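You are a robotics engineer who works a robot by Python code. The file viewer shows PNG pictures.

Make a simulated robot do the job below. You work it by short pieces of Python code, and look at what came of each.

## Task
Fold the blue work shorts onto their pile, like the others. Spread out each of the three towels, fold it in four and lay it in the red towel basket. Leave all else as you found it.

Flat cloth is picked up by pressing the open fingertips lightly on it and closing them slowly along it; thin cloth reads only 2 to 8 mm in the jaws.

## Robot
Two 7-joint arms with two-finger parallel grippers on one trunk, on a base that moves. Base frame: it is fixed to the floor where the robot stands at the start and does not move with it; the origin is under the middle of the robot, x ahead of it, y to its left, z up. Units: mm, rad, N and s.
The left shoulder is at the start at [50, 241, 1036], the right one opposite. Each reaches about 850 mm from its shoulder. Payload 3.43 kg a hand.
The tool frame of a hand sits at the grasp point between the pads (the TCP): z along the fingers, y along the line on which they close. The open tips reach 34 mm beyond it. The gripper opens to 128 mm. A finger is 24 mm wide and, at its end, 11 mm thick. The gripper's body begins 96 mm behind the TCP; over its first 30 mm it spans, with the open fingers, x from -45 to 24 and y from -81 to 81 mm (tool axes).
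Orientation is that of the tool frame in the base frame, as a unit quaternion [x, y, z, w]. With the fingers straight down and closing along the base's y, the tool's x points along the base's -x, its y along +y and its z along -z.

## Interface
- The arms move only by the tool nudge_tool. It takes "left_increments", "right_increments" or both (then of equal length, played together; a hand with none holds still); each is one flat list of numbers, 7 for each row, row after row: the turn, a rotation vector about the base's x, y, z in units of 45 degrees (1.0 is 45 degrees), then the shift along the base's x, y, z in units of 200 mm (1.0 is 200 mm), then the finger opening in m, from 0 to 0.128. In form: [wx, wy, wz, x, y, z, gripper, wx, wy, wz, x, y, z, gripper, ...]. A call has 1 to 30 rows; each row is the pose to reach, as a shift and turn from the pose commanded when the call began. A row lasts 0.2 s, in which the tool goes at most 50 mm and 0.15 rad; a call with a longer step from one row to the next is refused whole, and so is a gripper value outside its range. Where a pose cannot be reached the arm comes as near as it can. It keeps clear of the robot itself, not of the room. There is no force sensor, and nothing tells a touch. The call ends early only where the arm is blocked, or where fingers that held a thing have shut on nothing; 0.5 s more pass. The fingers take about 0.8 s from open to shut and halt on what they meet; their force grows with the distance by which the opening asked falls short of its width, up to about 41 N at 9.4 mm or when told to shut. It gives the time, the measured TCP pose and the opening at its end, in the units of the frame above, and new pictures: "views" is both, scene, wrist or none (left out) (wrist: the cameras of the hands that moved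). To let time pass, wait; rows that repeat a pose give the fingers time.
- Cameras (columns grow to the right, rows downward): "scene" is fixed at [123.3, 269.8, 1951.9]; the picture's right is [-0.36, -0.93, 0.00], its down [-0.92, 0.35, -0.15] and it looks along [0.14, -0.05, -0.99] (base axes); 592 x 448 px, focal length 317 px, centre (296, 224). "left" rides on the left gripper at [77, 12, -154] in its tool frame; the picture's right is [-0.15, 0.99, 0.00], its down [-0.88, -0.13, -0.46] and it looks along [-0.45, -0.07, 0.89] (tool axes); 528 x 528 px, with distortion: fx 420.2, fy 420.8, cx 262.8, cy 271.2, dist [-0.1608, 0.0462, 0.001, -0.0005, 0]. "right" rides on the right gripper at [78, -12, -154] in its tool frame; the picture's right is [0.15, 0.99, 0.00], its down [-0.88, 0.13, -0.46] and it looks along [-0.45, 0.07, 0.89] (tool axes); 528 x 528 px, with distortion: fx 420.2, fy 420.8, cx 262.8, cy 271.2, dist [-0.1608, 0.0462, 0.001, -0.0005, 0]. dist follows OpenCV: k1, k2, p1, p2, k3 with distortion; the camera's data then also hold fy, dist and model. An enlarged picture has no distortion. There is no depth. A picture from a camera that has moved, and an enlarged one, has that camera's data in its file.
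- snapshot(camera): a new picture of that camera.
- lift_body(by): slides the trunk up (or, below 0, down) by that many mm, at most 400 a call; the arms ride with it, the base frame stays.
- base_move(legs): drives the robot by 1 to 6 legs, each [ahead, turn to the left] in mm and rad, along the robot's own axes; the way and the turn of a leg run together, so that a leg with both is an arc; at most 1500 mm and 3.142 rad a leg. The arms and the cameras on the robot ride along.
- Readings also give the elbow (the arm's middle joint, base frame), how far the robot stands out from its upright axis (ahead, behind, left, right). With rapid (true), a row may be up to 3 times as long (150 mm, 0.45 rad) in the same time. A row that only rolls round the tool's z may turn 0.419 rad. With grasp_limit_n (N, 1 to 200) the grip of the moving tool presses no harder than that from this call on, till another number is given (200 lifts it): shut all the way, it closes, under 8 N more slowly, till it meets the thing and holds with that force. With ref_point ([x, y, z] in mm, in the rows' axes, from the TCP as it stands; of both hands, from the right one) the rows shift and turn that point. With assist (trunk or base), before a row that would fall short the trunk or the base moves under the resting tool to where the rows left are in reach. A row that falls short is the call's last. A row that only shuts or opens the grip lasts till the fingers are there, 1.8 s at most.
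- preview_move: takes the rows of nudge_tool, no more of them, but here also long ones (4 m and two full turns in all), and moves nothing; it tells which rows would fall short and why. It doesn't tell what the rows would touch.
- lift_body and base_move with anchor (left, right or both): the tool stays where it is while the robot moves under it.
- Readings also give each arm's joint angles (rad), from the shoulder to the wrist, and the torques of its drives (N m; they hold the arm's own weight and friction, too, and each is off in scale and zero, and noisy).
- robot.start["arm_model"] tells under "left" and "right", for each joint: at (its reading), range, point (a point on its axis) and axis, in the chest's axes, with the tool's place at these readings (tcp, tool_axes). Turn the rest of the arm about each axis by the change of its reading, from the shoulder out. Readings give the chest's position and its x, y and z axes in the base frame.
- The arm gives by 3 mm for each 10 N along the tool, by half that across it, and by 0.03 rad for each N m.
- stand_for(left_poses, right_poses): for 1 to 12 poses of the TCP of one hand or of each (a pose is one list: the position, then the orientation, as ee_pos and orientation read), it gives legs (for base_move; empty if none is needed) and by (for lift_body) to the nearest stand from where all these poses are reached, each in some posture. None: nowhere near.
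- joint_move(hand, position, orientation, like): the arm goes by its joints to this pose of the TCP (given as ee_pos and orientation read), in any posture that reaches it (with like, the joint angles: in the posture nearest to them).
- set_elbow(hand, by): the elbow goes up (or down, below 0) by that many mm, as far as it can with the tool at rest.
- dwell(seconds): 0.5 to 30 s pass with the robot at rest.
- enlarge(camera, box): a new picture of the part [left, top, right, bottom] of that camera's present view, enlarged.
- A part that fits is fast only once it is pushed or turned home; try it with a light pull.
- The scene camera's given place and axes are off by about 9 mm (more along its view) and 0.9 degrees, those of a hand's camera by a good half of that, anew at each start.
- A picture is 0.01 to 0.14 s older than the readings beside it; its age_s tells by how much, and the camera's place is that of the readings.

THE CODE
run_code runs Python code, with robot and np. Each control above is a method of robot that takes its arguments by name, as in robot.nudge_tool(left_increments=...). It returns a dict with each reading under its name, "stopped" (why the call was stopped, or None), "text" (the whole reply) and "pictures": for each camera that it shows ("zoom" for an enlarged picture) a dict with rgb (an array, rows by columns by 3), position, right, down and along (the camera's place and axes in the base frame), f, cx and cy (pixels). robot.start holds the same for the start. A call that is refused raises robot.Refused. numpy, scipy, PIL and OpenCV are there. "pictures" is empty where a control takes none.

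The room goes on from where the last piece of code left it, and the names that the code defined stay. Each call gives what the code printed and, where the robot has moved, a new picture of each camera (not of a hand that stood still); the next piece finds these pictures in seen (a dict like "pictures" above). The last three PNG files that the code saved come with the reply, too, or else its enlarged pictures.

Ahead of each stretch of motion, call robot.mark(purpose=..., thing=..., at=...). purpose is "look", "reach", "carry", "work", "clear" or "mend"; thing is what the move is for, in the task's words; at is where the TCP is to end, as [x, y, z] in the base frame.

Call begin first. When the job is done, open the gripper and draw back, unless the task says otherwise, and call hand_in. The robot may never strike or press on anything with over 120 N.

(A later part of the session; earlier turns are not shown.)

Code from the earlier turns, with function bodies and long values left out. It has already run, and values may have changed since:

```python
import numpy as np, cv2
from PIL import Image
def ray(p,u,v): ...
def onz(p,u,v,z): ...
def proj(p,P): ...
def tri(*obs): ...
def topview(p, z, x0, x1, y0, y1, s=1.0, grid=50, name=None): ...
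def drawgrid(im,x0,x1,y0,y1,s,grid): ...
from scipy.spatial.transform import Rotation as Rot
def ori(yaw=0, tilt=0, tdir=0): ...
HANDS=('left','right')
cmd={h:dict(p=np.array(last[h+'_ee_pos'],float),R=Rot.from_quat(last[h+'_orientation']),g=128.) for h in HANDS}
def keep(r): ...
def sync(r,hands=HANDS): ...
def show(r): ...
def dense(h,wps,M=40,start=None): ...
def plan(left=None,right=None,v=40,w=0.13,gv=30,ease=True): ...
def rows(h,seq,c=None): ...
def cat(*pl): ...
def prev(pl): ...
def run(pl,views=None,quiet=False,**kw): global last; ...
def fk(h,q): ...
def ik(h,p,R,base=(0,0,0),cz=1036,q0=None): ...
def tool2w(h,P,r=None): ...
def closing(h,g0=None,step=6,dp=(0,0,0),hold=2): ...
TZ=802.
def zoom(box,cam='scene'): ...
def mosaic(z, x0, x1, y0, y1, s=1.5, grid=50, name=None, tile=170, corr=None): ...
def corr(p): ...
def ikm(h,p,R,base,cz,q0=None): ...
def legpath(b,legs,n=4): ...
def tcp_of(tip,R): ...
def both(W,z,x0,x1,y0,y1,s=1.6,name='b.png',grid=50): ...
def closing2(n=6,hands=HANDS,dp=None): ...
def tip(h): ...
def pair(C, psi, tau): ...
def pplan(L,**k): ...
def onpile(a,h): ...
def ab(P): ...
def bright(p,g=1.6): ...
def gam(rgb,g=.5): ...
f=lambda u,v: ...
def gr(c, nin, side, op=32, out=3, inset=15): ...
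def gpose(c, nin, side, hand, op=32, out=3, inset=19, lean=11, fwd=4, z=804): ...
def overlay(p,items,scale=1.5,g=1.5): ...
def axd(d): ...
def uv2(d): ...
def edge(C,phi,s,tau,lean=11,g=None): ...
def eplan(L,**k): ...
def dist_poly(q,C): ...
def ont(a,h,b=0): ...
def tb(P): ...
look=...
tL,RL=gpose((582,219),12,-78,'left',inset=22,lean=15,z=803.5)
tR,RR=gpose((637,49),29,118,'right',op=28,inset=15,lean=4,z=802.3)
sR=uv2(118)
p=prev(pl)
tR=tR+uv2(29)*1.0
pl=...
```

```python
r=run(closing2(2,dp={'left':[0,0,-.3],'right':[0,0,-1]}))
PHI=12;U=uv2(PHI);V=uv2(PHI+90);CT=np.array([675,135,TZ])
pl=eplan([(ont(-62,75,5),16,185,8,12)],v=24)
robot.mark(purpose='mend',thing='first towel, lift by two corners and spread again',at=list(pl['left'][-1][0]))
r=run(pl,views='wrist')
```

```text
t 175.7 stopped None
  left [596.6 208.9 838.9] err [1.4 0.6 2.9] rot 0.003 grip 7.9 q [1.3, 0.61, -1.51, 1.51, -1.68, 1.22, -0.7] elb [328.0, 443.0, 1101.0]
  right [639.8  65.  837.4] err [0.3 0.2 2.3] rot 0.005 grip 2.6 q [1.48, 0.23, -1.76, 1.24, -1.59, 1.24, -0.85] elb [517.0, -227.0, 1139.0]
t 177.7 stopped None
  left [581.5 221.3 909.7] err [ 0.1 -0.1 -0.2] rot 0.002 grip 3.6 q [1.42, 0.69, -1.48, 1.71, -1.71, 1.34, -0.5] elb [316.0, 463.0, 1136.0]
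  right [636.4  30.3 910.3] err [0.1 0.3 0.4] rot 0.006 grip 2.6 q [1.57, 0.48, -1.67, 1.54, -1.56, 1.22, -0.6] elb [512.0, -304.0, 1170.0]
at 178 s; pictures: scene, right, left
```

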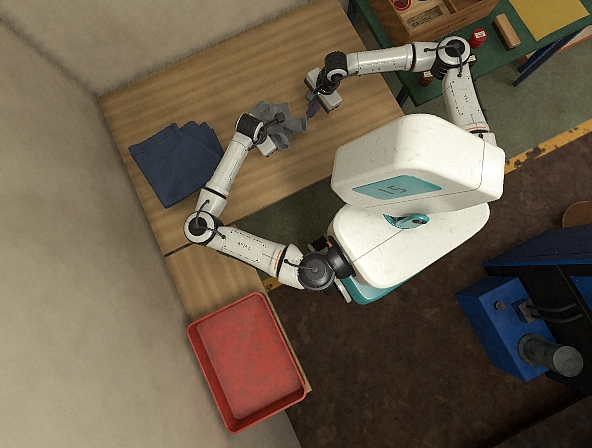

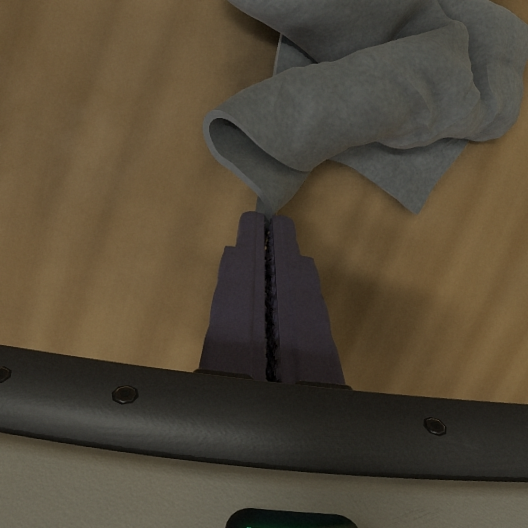

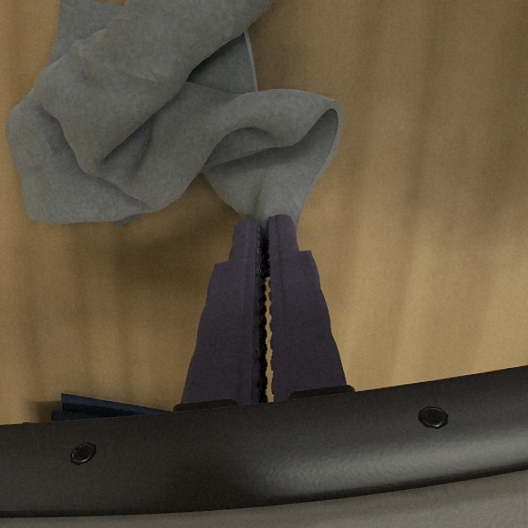

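```python
pl=eplan([(ont(-20,220),13,235,18,11),(ont(70,335),PHI,256,30,11),(ont(212,330),PHI,258,42,11)],v=34)
p=prev(pl)
if 'every row' in p['text']:
    r=run(pl,views='both')
    za=corr(zoom([170,0,370,150]));Image.fromarray(bright(za)).save('a.png')
```

```text
rows 14 every row is in reach
t 181.1 stopped None
  left [ 832.1  305.7 1156.4] err [-0.3 -1.3 -0.4] rot 0.007 grip 3.3 q [1.76, 0.27, -1.32, 0.68, -1.79, 1.15, -1.23] elb [388.0, 357.0, 1233.0]
  right [ 888.2   42.1 1156.9] err [-0.5  0.2  0.1] rot 0.003 grip 2.3 q [1.82, 0.13, -1.5, 0.57, -1.65, 1.09, -1.17] elb [506.0, -197.0, 1250.0]
at 181 s; pictures: scene, right, left, a.png
```

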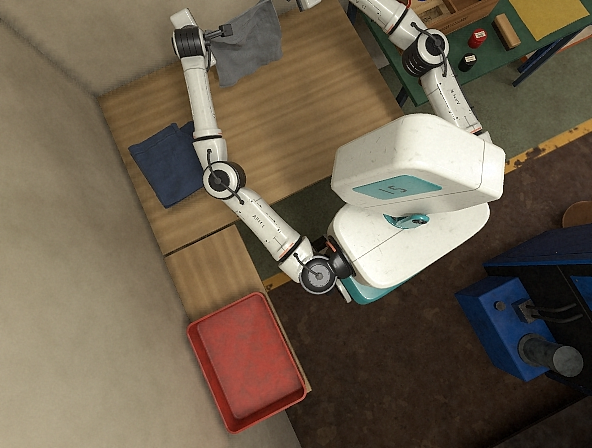

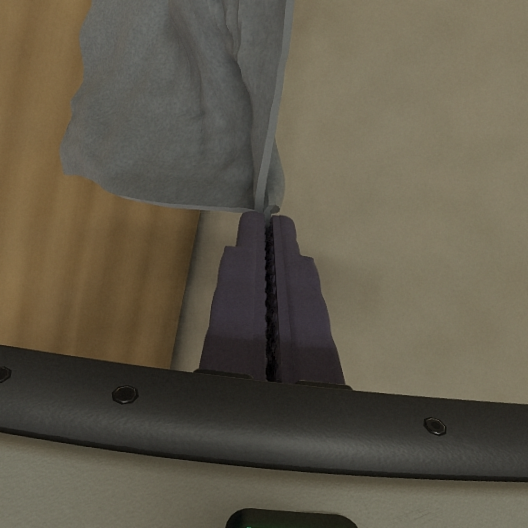

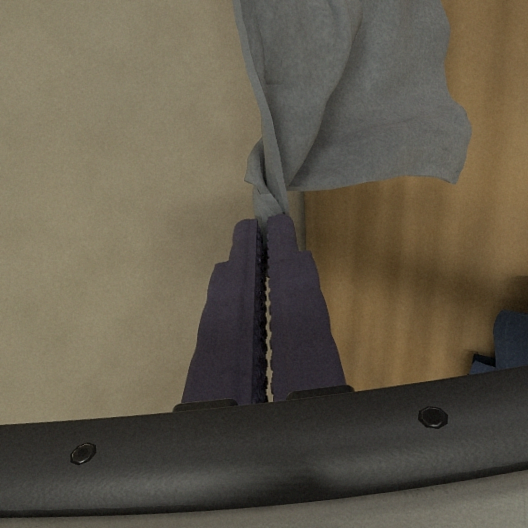

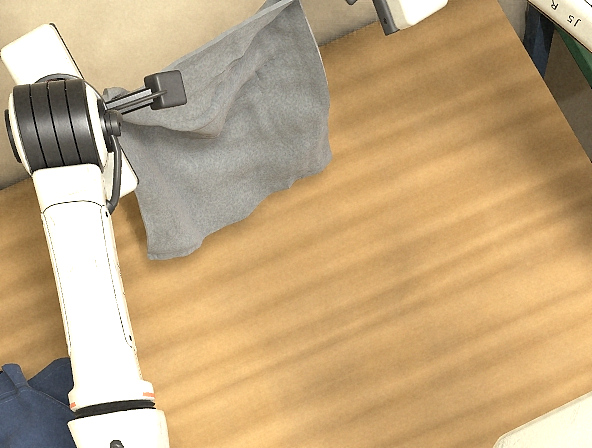

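```python
a=bright(zoom([200,110,340,250],'left'),1.7);b=bright(zoom([200,110,340,250],'right'),1.7);c=cv2.resize(bright(zoom([195,5,265,58]),1.5),(698,528))
Image.fromarray(np.hstack([a,b,c])).save('a.png')
```

```text
at 184 s; pictures: a.png
```

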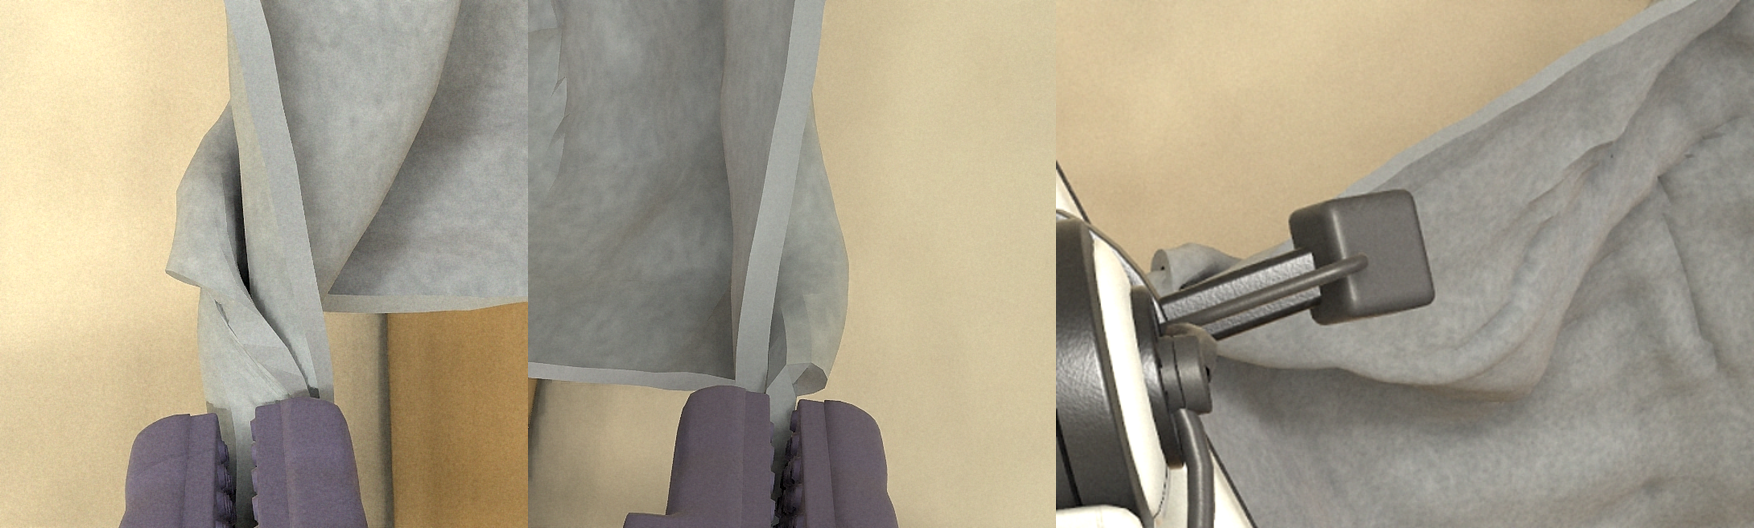

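```python
pl=eplan([(ont(212,285),PHI,255,42),(ont(166,255),PHI,255,42),(ont(100,218),PHI,255,40),(ont(20,155),PHI,255,40),(ont(-60,82),PHI,255,40),(ont(-125,20),PHI,255,40)],v=30)
p=prev(pl)
if 'every row' in p['text']:
    robot.mark(purpose='mend',thing='first towel, spread flat again',at=list(pl['left'][-1][0]))
    r=run(pl,quiet=True)
    pl=eplan([(ont(-127,21),PHI,255,40,11,24),(ont(-150,34),PHI,262,38,11,28),(ont(-125,75),PHI,260,26,8,34)],v=30,gv=11)
    robot.mark(purpose='clear',thing='first towel, let go of the corners',at=list(pl['left'][-1][0]))
    r=run(pl,views='both');look()
```

```text
rows 17 every row is in reach
t 192.6 stopped None
  left [510.5 237.7 907.5] err [ 0.2 -0.   0.2] rot 0.003 grip 33.3 q [1.35, 0.95, -1.53, 2.25, -2.17, 1.29, -0.23] elb [250.0, 507.0, 1130.0]
  right [566.4 -25.9 907.7] err [ 0.1 -0.1  0.4] rot 0.006 grip 33.3 q [1.57, 0.73, -1.77, 2.2, -2.15, 1.24, -0.02] elb [487.0, -377.0, 1167.0]
at 193 s; pictures: scene, right, left, a.png
```

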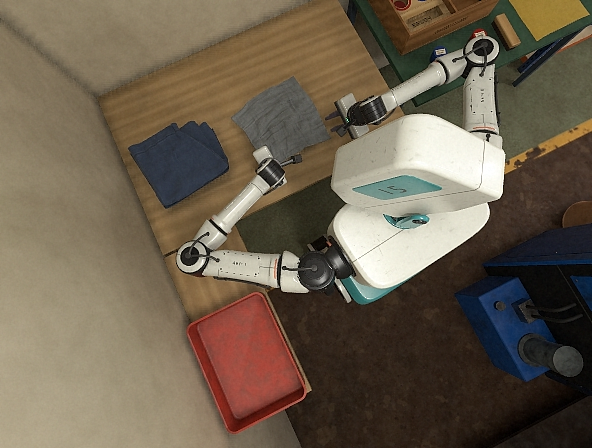

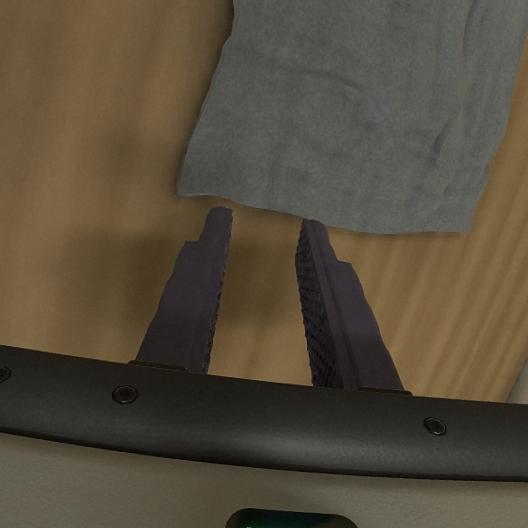

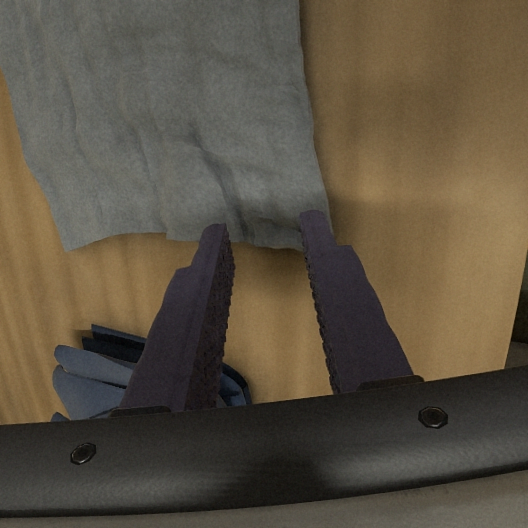

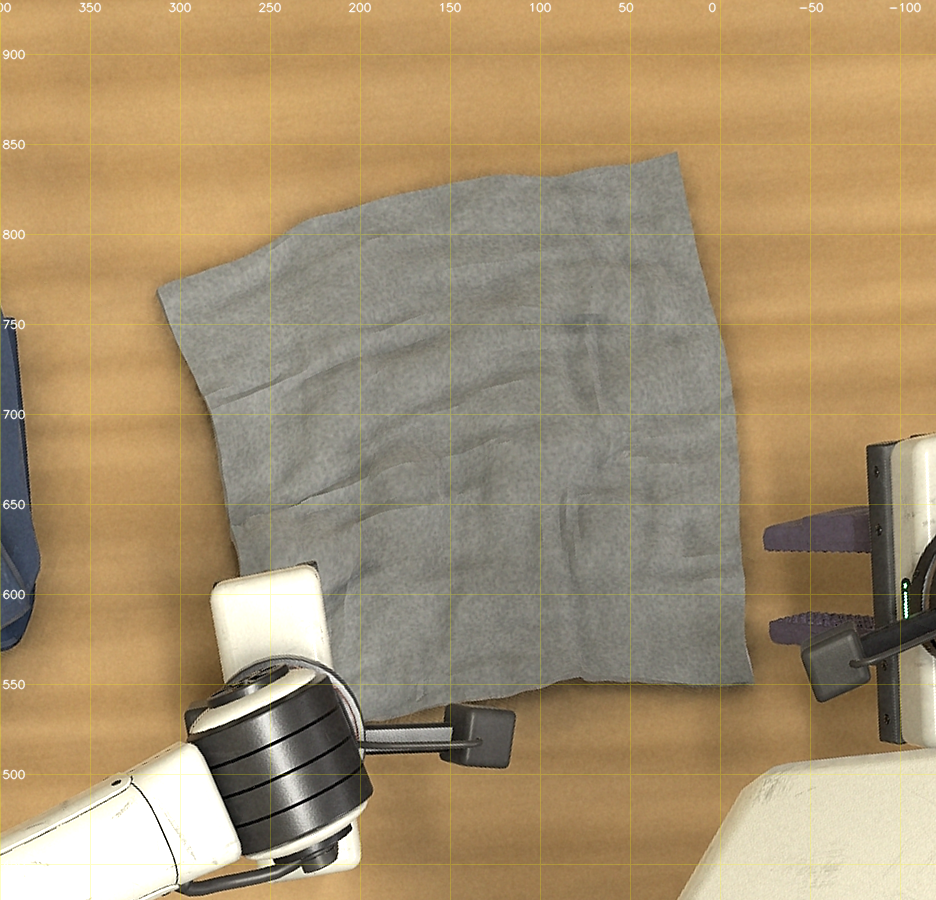

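```python
print(onz(seen['left'],332,253,805),onz(seen['left'],65,251,805),onz(seen['right'],177,194,805),onz(seen['right'],471,232,805))
PH=12.4;C1=np.array([666,132,TZ]);SEP=244
pl=eplan([(C1+[-30,-6,60],PH,SEP+4,8,5,42),(C1+[0,0,20],PH,SEP,0,3,42),(C1+[0,0,1.0],PH,SEP,0,3,42)],v=28)
p=prev(pl)
if 'every row' in p['text']:
    robot.mark(purpose='reach',thing='first towel, ends of its middle line',at=list(pl['left'][-1][0]))
    r=run(pl,views='wrist');Wa=r['pictures']
    r=run(closing2(2),views='wrist');Wb=r['pictures']
    Image.fromarray(np.hstack([bright(Wa['left'])[:400],bright(Wa['right'])[:400]])).save('a.png')
```

```text
[511.5 264.4 805. ] [775.6 318.8 805. ] [555.9 -16.6 805. ] [844.9  28.3 805. ]
rows 8 every row is in reach
t 194.7 stopped None
  left [638.8 252.5 838.8] err [-0.6 -0.4  1.8] rot 0.006 grip 40.9 q [1.36, 0.41, -1.53, 1.13, -1.68, 1.42, -0.85] elb [369.0, 394.0, 1113.0]
  right [691.8  11.1 838.3] err [-0.8 -0.   1.3] rot 0.004 grip 42.2 q [1.46, 0.26, -1.72, 1.03, -1.54, 1.33, -0.81] elb [517.0, -236.1, 1135.0]
t 201.6 stopped None
  left [639.4 251.6 839.4] err [-0.  -1.3  2.4] rot 0.006 grip 8.2 q [1.36, 0.41, -1.53, 1.13, -1.68, 1.42, -0.85] elb [369.0, 395.0, 1113.0]
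  right [692.4  11.3 838.5] err [-0.2  0.2  1.5] rot 0.009 grip 6.3 q [1.46, 0.26, -1.72, 1.03, -1.54, 1.32, -0.81] elb [517.0, -236.1, 1135.0]
at 202 s; pictures: scene, right, left, a.png
```

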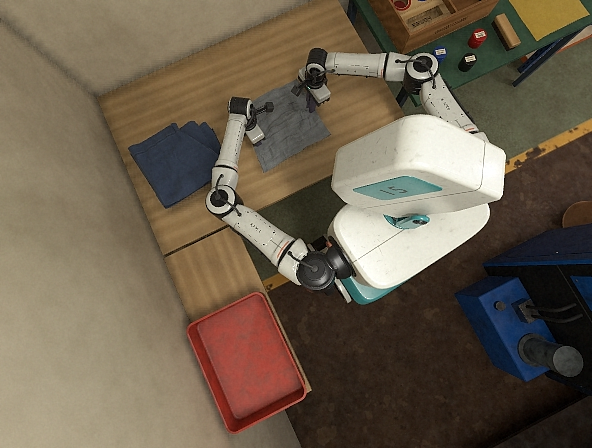

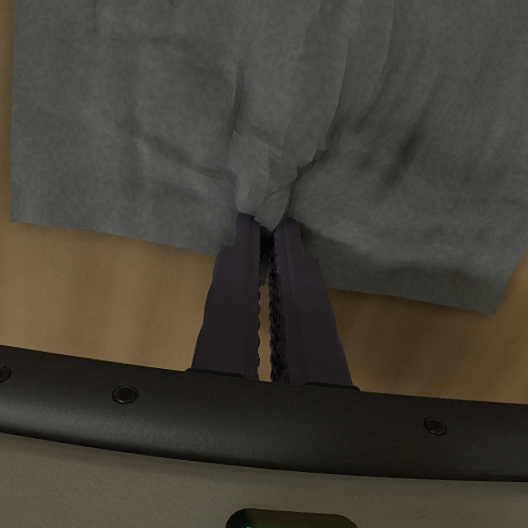

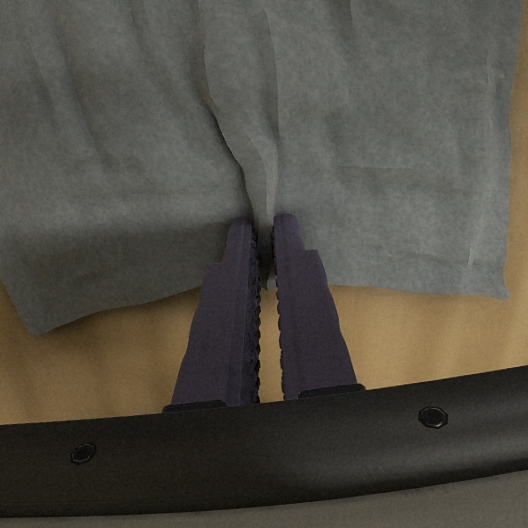

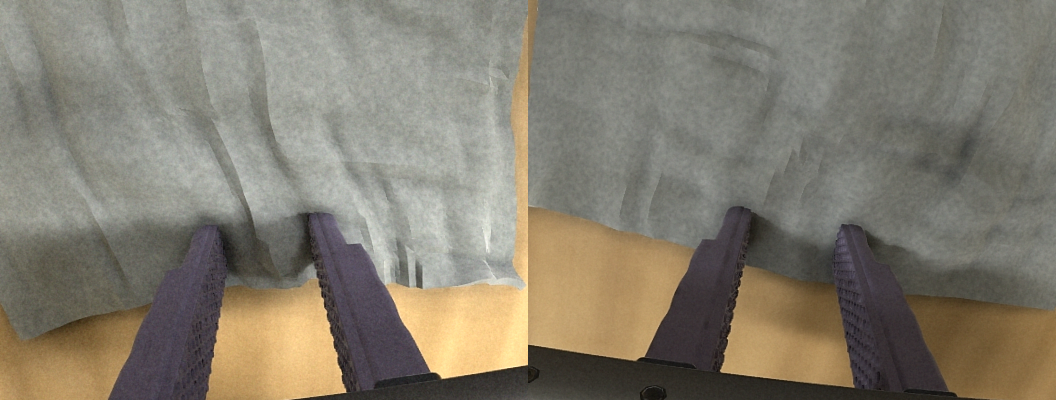

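```python
U=uv2(PH);V=uv2(PH+90);CT=C1.copy()
pl=eplan([(ont(8,80),PH,SEP+2,4,3),(ont(50,160),PH,SEP+4,20,3),(ont(100,160),PH,SEP+4,32,3)],v=28)
robot.mark(purpose='work',thing='first towel, fold in half',at=list(edge(ont(-100,19),PH,SEP+4,40,3)['left'][0]))
r=run(pl,views='wrist');Wa=r['pictures']
Image.fromarray(np.hstack([bright(Wa['left'])[:400],bright(Wa['right'])[:400]])).save('b.png')
if min(r['left_grip_width'],r['right_grip_width'])>2.5:
    pl=eplan([(ont(105,128),PH,SEP+4,34,3),(ont(70,95),PH,SEP+4,36,3),(ont(20,70),PH,SEP+4,38,3),(ont(-50,38),PH,SEP+4,40,3),(ont(-100,19),PH,SEP+4,40,3)],v=26)
    r=run(pl,views='both');look(460,800,-100,330,s=2.4,tile=90)
```

```text
t 203.8 stopped None
  left [718.9 272.1 990.7] err [-0.2 -0.4 -0.1] rot 0.008 grip 4.3 q [1.56, 0.55, -1.49, 1.43, -2.0, 1.26, -0.64] elb [350.0, 430.0, 1169.0]
  right [773.3  27.2 990.7] err [ 0.2  0.4 -0.1] rot 0.004 grip 5.6 q [1.7, 0.39, -1.7, 1.35, -1.88, 1.16, -0.54] elb [515.0, -277.0, 1206.0]
t 206.9 stopped None
  left [519.6 228.3 846.5] err [-0.4 -0.4 -0.5] rot 0.009 grip 4.3 q [1.18, 0.83, -1.72, 2.25, -2.76, 1.34, 0.04] elb [268.0, 486.0, 1085.0]
  right [573.6 -17.1 847. ] err [-0.4 -0.1 -0. ] rot 0.003 grip 5.6 q [1.42, 0.58, -1.96, 2.18, -2.68, 1.35, 0.28] elb [499.0, -337.0, 1125.0]
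at 207 s; pictures: scene, right, left, b.png, a.png
```

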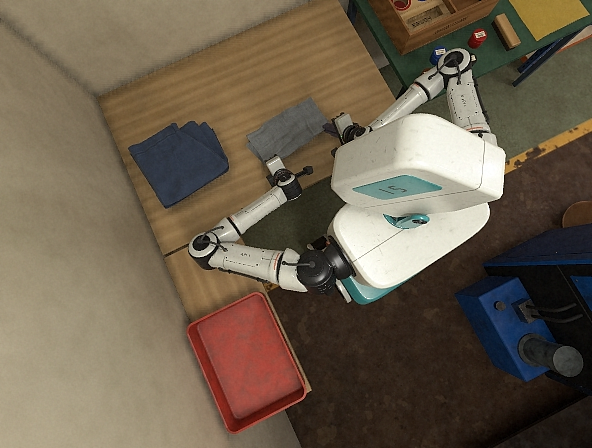

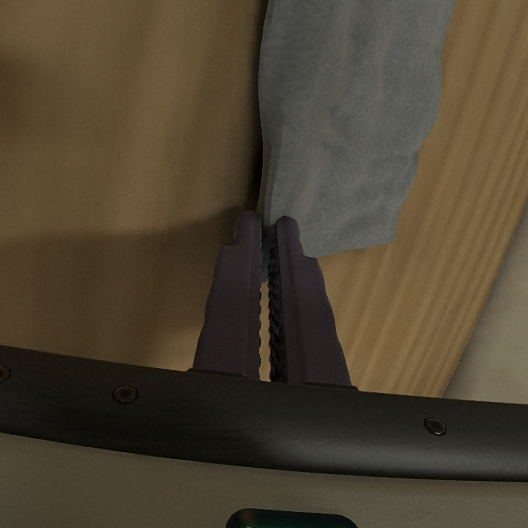

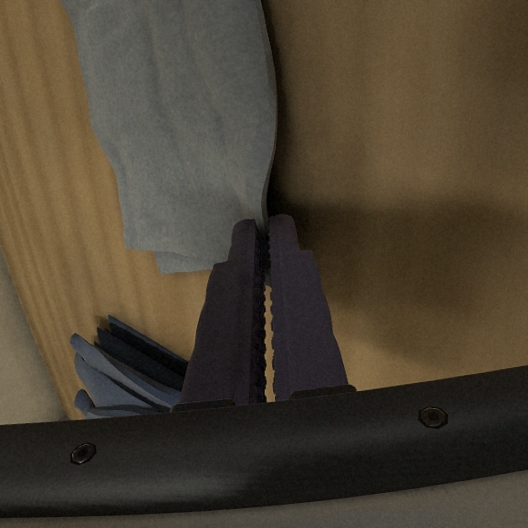

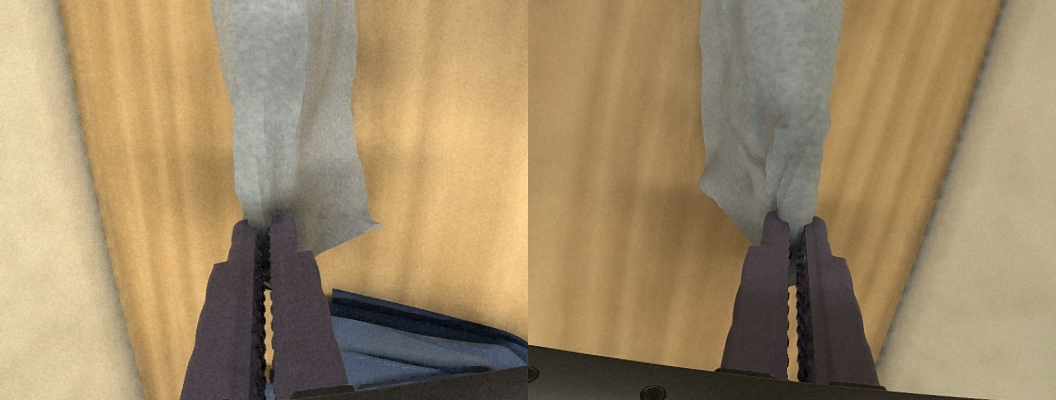

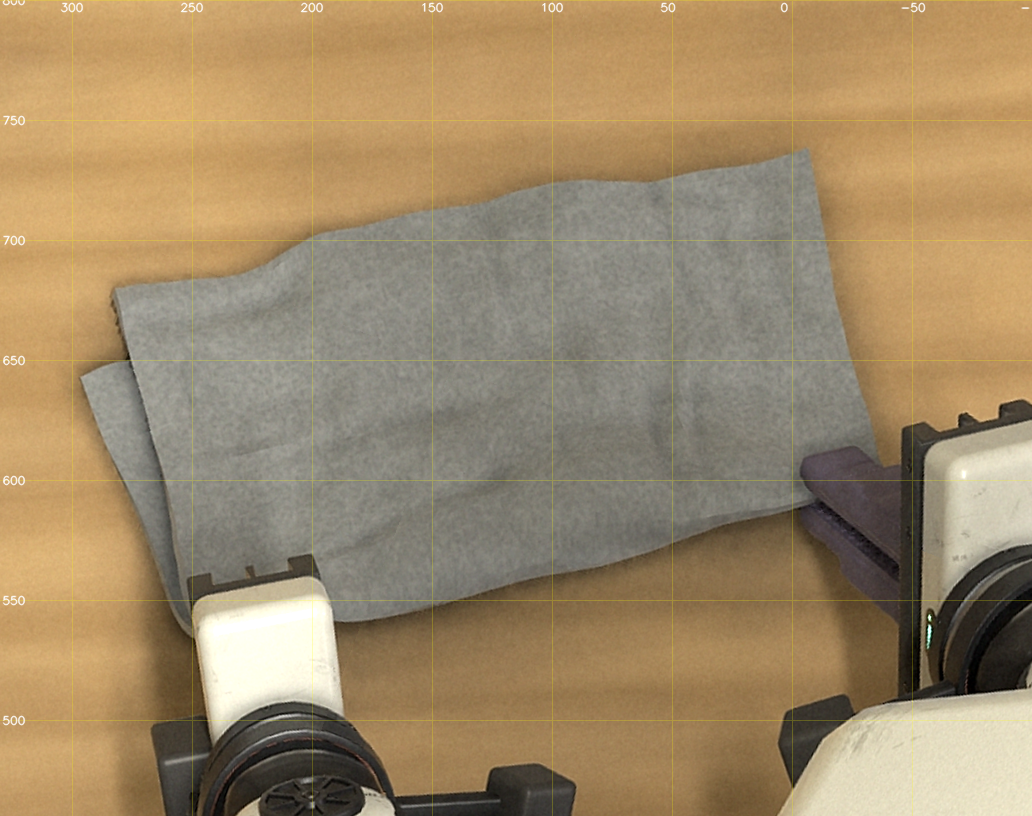

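```python
for h,pts in (('left',[(508,298),(38,338)]),('right',[(11,220),(495,313)])):
    print(h,[tb(onz(Wb[h],*p,805)) for p in pts])
print('now',tb([643,296,0]),tb([680,283,0]),tb([737,-6,0]),tb(tip('left')),tb(tip('right')))
print(tb(onz(seen['left'],161,274,805)),tb(onz(seen['left'],128,251,807)),tb(onz(seen['right'],394,243,807)))
a=bright(zoom([100,150,300,350],'left'),1.7);b=bright(zoom([260,120,460,320],'right'),1.7);c=cv2.resize(bright(zoom([240,120,290,165]),1.5),(698,528))
Image.fromarray(np.hstack([a,b,c])).save('a.png')
```

```text
left [array([-127.2,  172.6,    3. ]), array([135.5, 159.6,   3. ])]
right [array([-125.1, -128.8,    3. ]), array([ 133.1, -144.5,    3. ])]
now [  12.8  165.1 -802. ] [  46.1  144.5 -802. ] [  39.7 -150.  -802. ] [-100.  124.   19.] [-100. -124.   19.]
[ 20.6 170.2   3. ] [ 55.9 155.6   5. ] [  49.1 -150.7    5. ]
at 207 s; pictures: a.png
```

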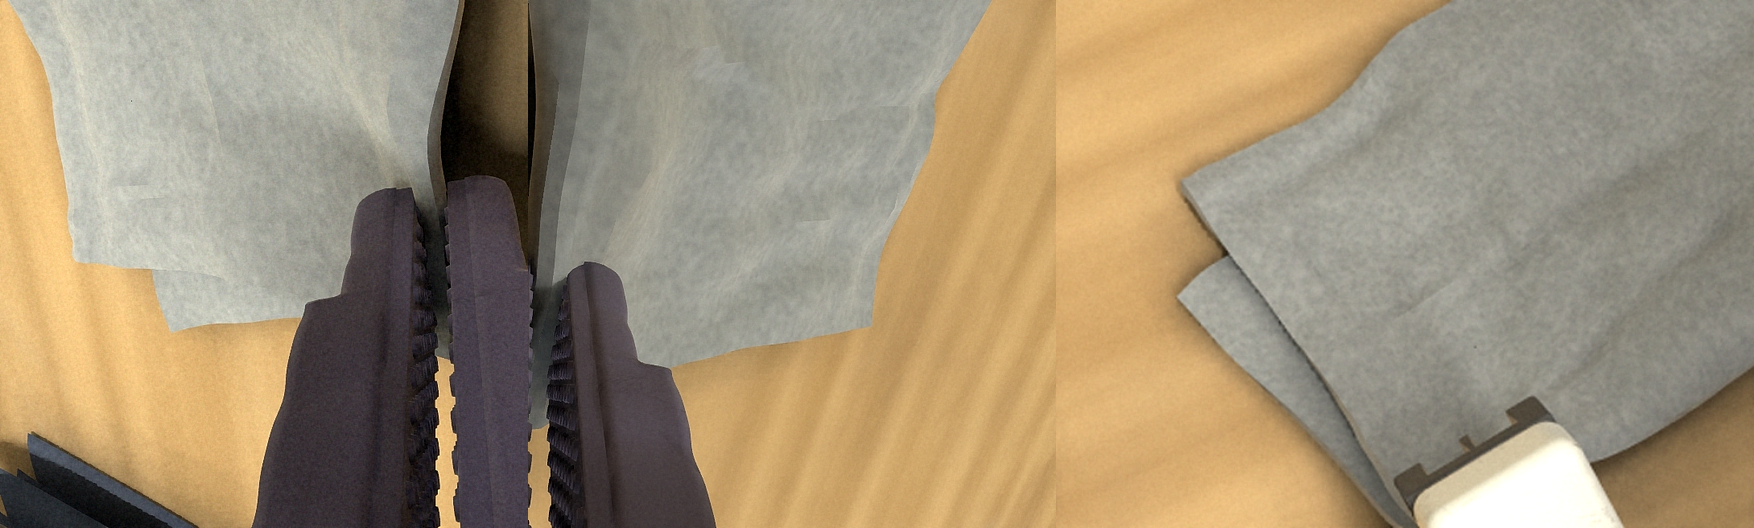

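```python
q1=edge(ont(-102,21),PH,SEP+4,40,3,24);q2=edge(ont(-126,38),PH,SEP+4,38,3,28)
RLm=ori(PH+90,10,PH-50);RRp=ori(PH-90,16,PH+70)
pl=plan(left=[q1['left'],q2['left'],(tcp_of(ont(-30,90,150),RLm),RLm,28)],right=[q1['right'],q2['right'],(tcp_of(ont(-30,85,-195),RRp),RRp,28)],v=30,gv=11)
p=prev(pl)
if 'every row' in p['text']:
    robot.mark(purpose='clear',thing='first towel, let go of the fold',at=list(pl['left'][-1][0]))
    r=run(pl,views='both');look(460,800,-100,330,s=2.4,tile=90)
    Image.fromarray(bright(zoom([100,0,400,220],'right'),1.7)).save('b.png')
```

```text
rows 10 every row is in reach
t 209.4 stopped None
  left [599.5 275.2 925.4] err [-0.3 -0.5 -0.1] rot 0.004 grip 28.1 q [1.48, 0.7, -1.48, 1.55, -1.64, 1.43, -0.71] elb [316.0, 464.0, 1150.0]
  right [676.8 -74.  919.5] err [-0.5  0.2 -0.2] rot 0.007 grip 28.7 q [1.6, 0.72, -1.7, 1.5, -1.4, 1.21, -0.84] elb [487.1, -376.0, 1178.1]
at 209 s; pictures: scene, right, left, a.png, b.png
```

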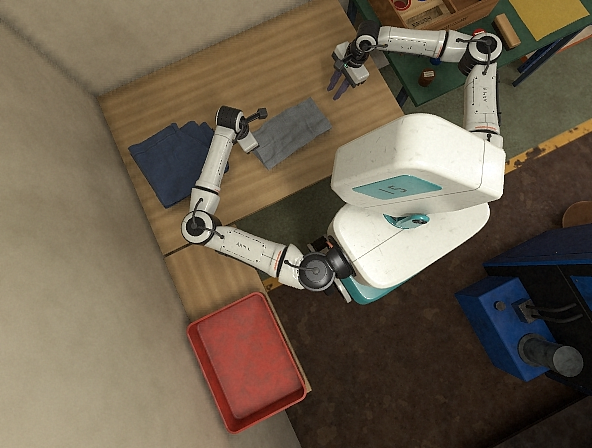

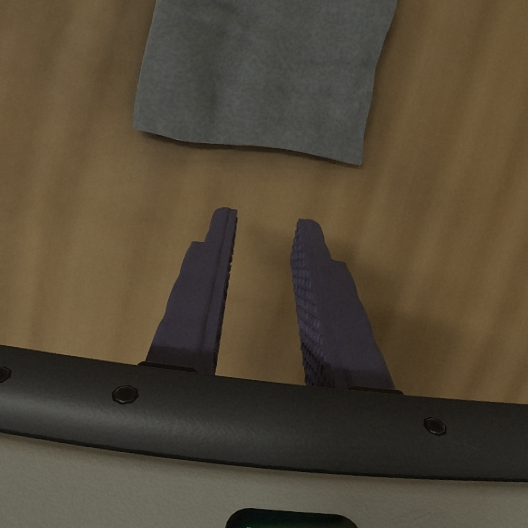

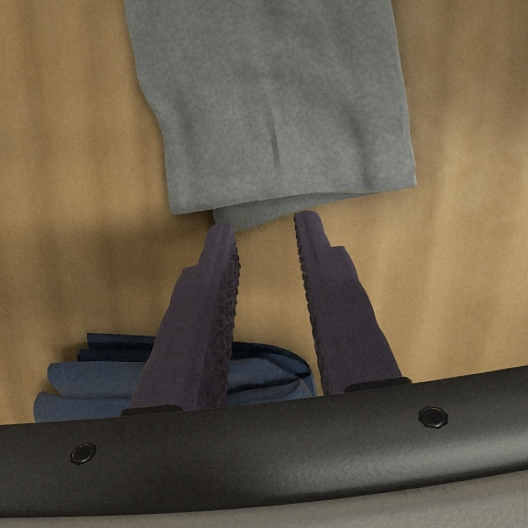

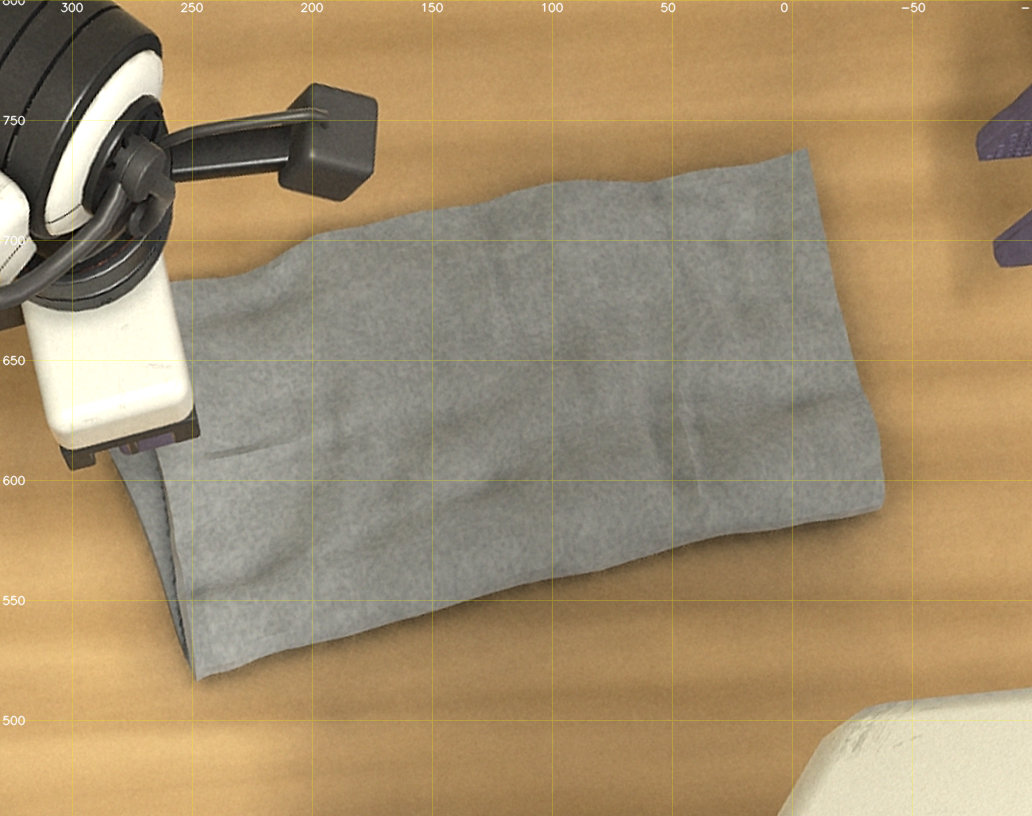

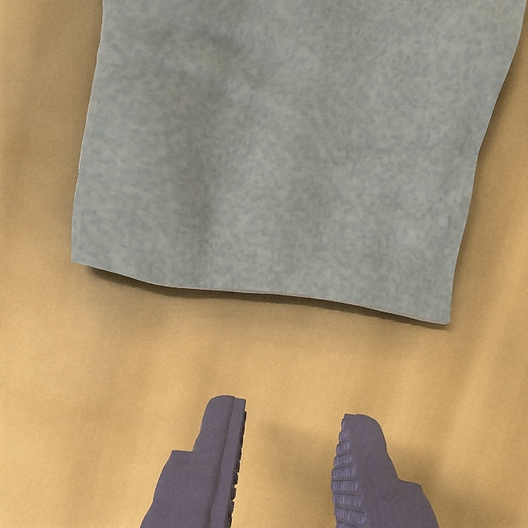

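```python
cl=onz(seen['left'],172,215,807);cr=onz(seen['right'],361,165,807);print(cl,cr,tb(cl),tb(cr))
cl=np.array([682,286,0.]);cr=np.array([737.5,-4.5,0.])
def hp(h,tipp,tau,lean,phi=None):
    phi=PH if phi is None else phi;sg=1 if h=='left' else -1
    R=Rot.from_rotvec(axd(phi)*np.radians(tau))*ori(phi+90*sg,lean,phi-90*sg)
    return tcp_of(tipp,R),R
tL=cl-U*(13-3)-V*16+[0,0,802.3];tR=cr-U*(12-3)+V*11+[0,0,802.3]
pl=plan(left=[(*hp('left',tL+[0,0,35],-3,2),26)],right=[(*hp('right',tR+[0,0,35],-3,2),24)],v=30)
p=prev(pl)
if 'every row' in p['text']:
    robot.mark(purpose='mend',thing='first towel, square up the top half',at=list(pl['left'][-1][0]-[0,0,35]))
    r=run(pl,views='wrist')
    Image.fromarray(np.hstack([overlay(r['pictures'][h],[(tL,cmd['left']['R'],26),(tR,cmd['right']['R'],24)]) for h in HANDS])).save('a.png')
```

```text
[678.3 286.  807. ] [737.2  -2.6 807. ] [ 45.1 147.8   5. ] [  40.6 -146.8    5. ]
rows 5 every row is in reach
t 211.5 stopped None
  left [677.  270.  871.4] err [-0.2  0.2  0.2] rot 0.004 grip 25.1 q [1.44, 0.25, -1.53, 0.75, -1.61, 1.51, -1.06] elb [395.0, 350.0, 1134.0]
  right [728.3   3.5 871.6] err [-0.  -0.   0.4] rot 0.004 grip 25.7 q [1.52, 0.12, -1.76, 0.69, -1.39, 1.43, -1.02] elb [515.0, -194.0, 1154.0]
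at 212 s; pictures: scene, right, left, a.png
```

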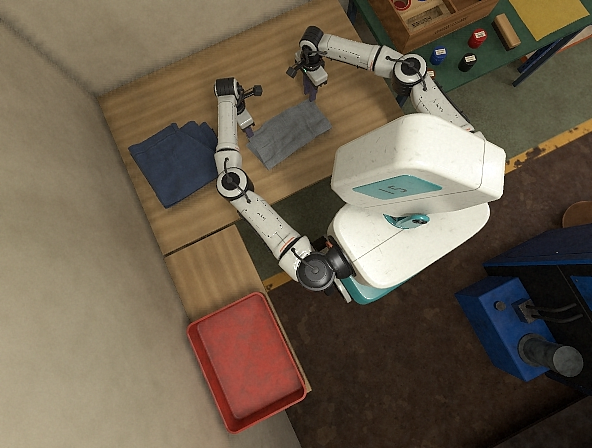

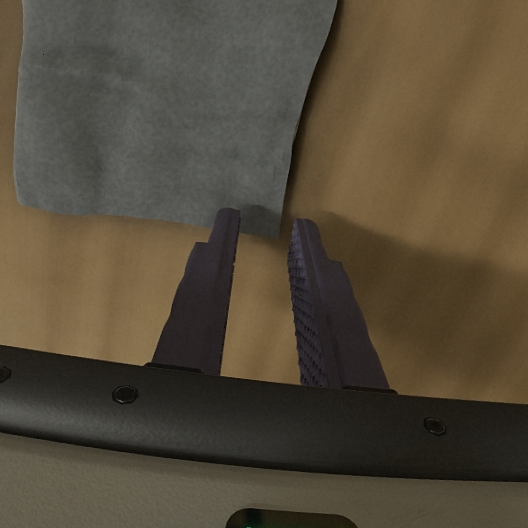

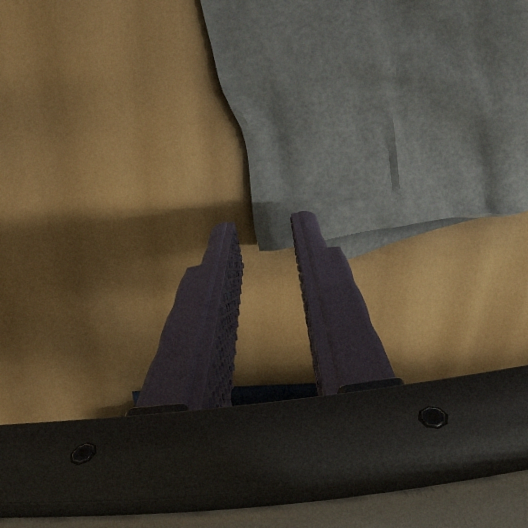

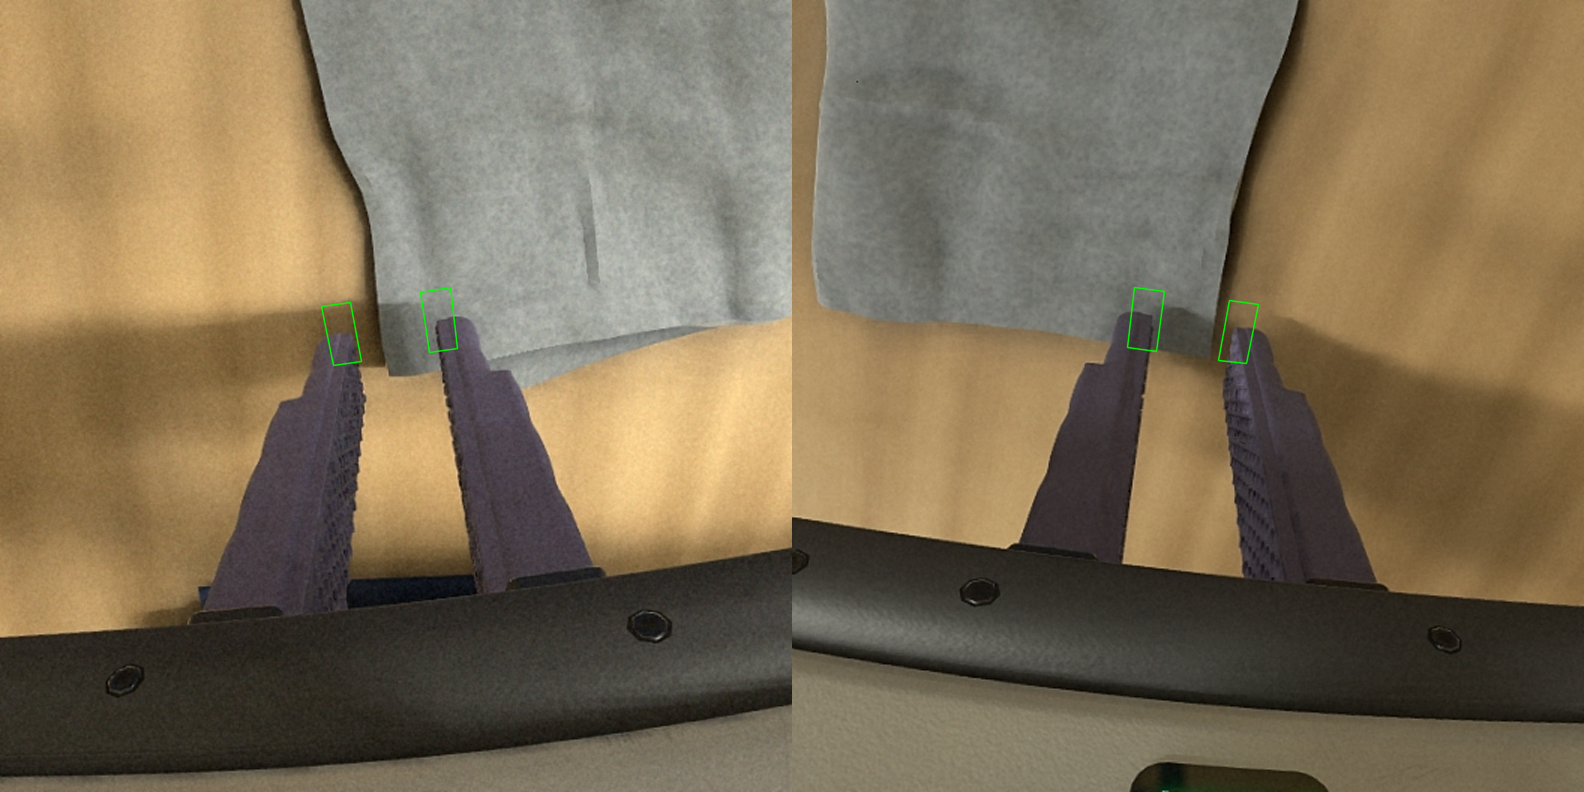

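```python
tL=tL-U*4+V*3;tR=tR-U*1.5
pl=plan(left=[(*hp('left',tL+[0,0,12],-3,2),26),(*hp('left',tL,-3,2),26)],right=[(*hp('right',tR+[0,0,12],-3,2),24),(*hp('right',tR+[0,0,.5],-3,2),24)],v=18)
r=run(pl);r=run(closing2(1))
print(tb(tip('left')),tb(tip('right')))
bl,br=tb(tip('left'))[1],tb(tip('right'))[1]
pl=plan(left=[hp('left',ont(a,h,bl+db),t,2) for a,h,db,t in ((12,45,0,0),(-45,98,2,0))],right=[hp('right',ont(a,h,br+db),t,2) for a,h,db,t in ((10,42,0,0),(-45,92,3,0))],v=24)
robot.mark(purpose='mend',thing='first towel, peel the top half back',at=list(pl['left'][-1][0]))
r=run(pl,views='both')
```

```text
t 212.8 stopped None
  left [672.5 272.2 839.2] err [-0.1  0.4  3. ] rot 0.006 grip 25.1 q [1.39, 0.25, -1.54, 0.73, -1.62, 1.46, -1.08] elb [393.0, 349.0, 1118.0]
  right [726.5   3.2 838.9] err [-0.4 -0.   2.2] rot 0.003 grip 24.8 q [1.46, 0.1, -1.77, 0.65, -1.41, 1.38, -1.04] elb [512.0, -188.0, 1135.0]
t 218.6 stopped None
  left [671.9 271.7 839.2] err [-0.7 -0.1  3. ] rot 0.006 grip 0.0 q [1.39, 0.25, -1.54, 0.73, -1.62, 1.46, -1.08] elb [393.0, 349.0, 1118.0]
  right [726.8   3.4 839.6] err [-0.1  0.2  2.9] rot 0.007 grip 8.2 q [1.46, 0.1, -1.77, 0.65, -1.41, 1.38, -1.05] elb [512.0, -189.0, 1136.0]
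[ 34.7 134.    0.3] [  30.  -137.7    0.8]
t 220.5 stopped None
  left [592.1 257.1 934.3] err [-0.5  0.8  0.3] rot 0.003 grip 0.0 q [1.52, 0.58, -1.5, 1.46, -1.59, 1.58, -0.68] elb [344.0, 437.0, 1160.0]
  right [651.2 -10.1 927.8] err [-0.   0.2 -0.2] rot 0.005 grip 2.6 q [1.69, 0.4, -1.79, 1.37, -1.41, 1.4, -0.64] elb [514.0, -281.0, 1204.0]
at 221 s; pictures: scene, right, left
```

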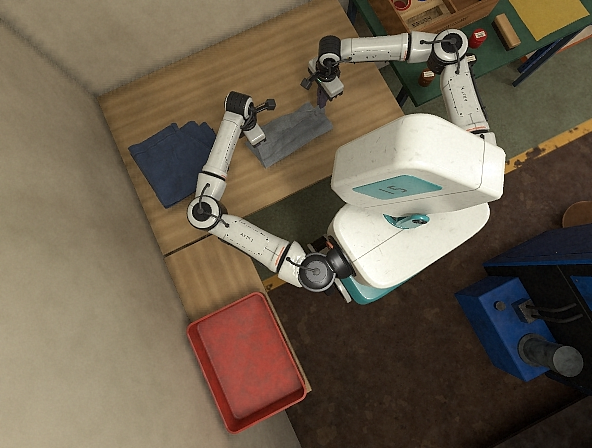

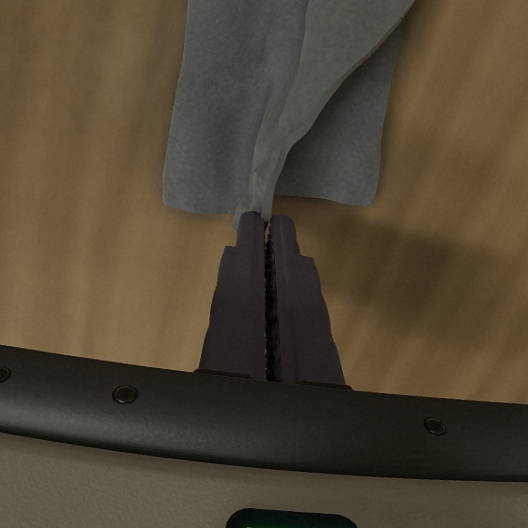

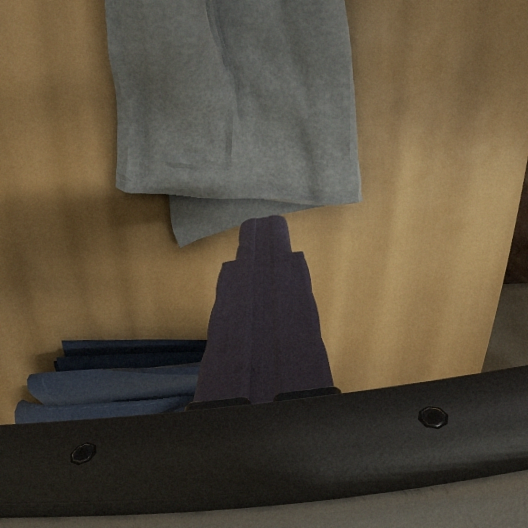

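```python
Wc=dict(seen)
for n,h,p,z in (('topL','left',(117,188),806),('top far edge','left',(116,100),806),('bottom edge at top side','left',(171,197),805),('botL','left',(179,247),805),('foldL','left',(361,202),810),('botR','right',(372,206),805),('foldR','right',(163,203),810)):
    print(n,tb(onz(Wc[h],*p,z)))
look(460,800,-100,330,s=2.4,tile=90)
```

```text
topL [ 55.9 118.4   4. ]
top far edge [41.1 60.8  4. ]
bottom edge at top side [ 19.5 131.2   3. ]
botL [ 22.3 169.    3. ]
foldL [-111.3  152.5    8. ]
botR [  30.4 -132.1    3. ]
foldR [-111.6 -150.1    8. ]
at 221 s; pictures: a.png
```

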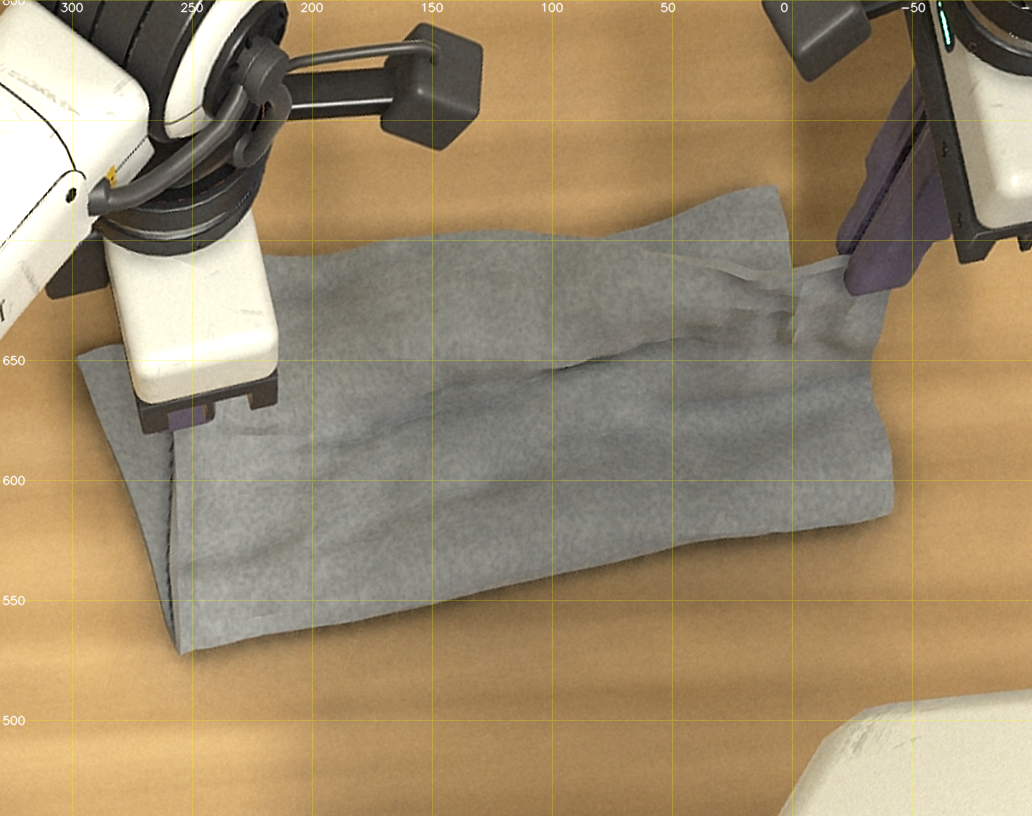

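```python
tL=ont(30.5,0.6,105)
ph=PH-8
pl=plan(left=[(*hp('left',tL+[-8,2,35],-2,2,ph),27),(*hp('left',tL+[0,0,12],-4,2,ph),27),(*hp('left',tL+[0,0,1],-4,2,ph),27)],v=24,gv=14)
robot.mark(purpose='mend',thing='first towel, grip the top left corner anew',at=list(pl['left'][-1][0]))
r=run(pl,views='wrist');Wa=r['pictures']
r=run(closing2(1,hands=('left',)),views='wrist')
Image.fromarray(bright(Wa['left'])).save('a.png')
```

```text
t 222.4 stopped None
  left [675.1 242.9 840.1] err [-0.4  0.4  2.6] rot 0.010 grip 26.7 q [1.4, 0.15, -1.55, 0.64, -1.61, 1.49, -1.21] elb [403.0, 320.0, 1119.0]
  right [650.6 -10.3 928.1] err [-0.6  0.   0.1] rot 0.005 grip 2.6 q [1.69, 0.4, -1.79, 1.37, -1.41, 1.4, -0.64] elb [514.0, -281.0, 1204.0]
t 228.2 stopped None
  left [675.4 242.6 840.4] err [-0.1  0.1  2.9] rot 0.008 grip 0.0 q [1.4, 0.15, -1.54, 0.64, -1.61, 1.49, -1.2] elb [403.0, 320.0, 1119.0]
  right [650.6 -10.3 928. ] err [-0.6  0.   0. ] rot 0.005 grip 2.6 q [1.69, 0.4, -1.79, 1.37, -1.41, 1.4, -0.64] elb [513.9, -281.0, 1203.0]
at 228 s; pictures: scene, left, a.png
```

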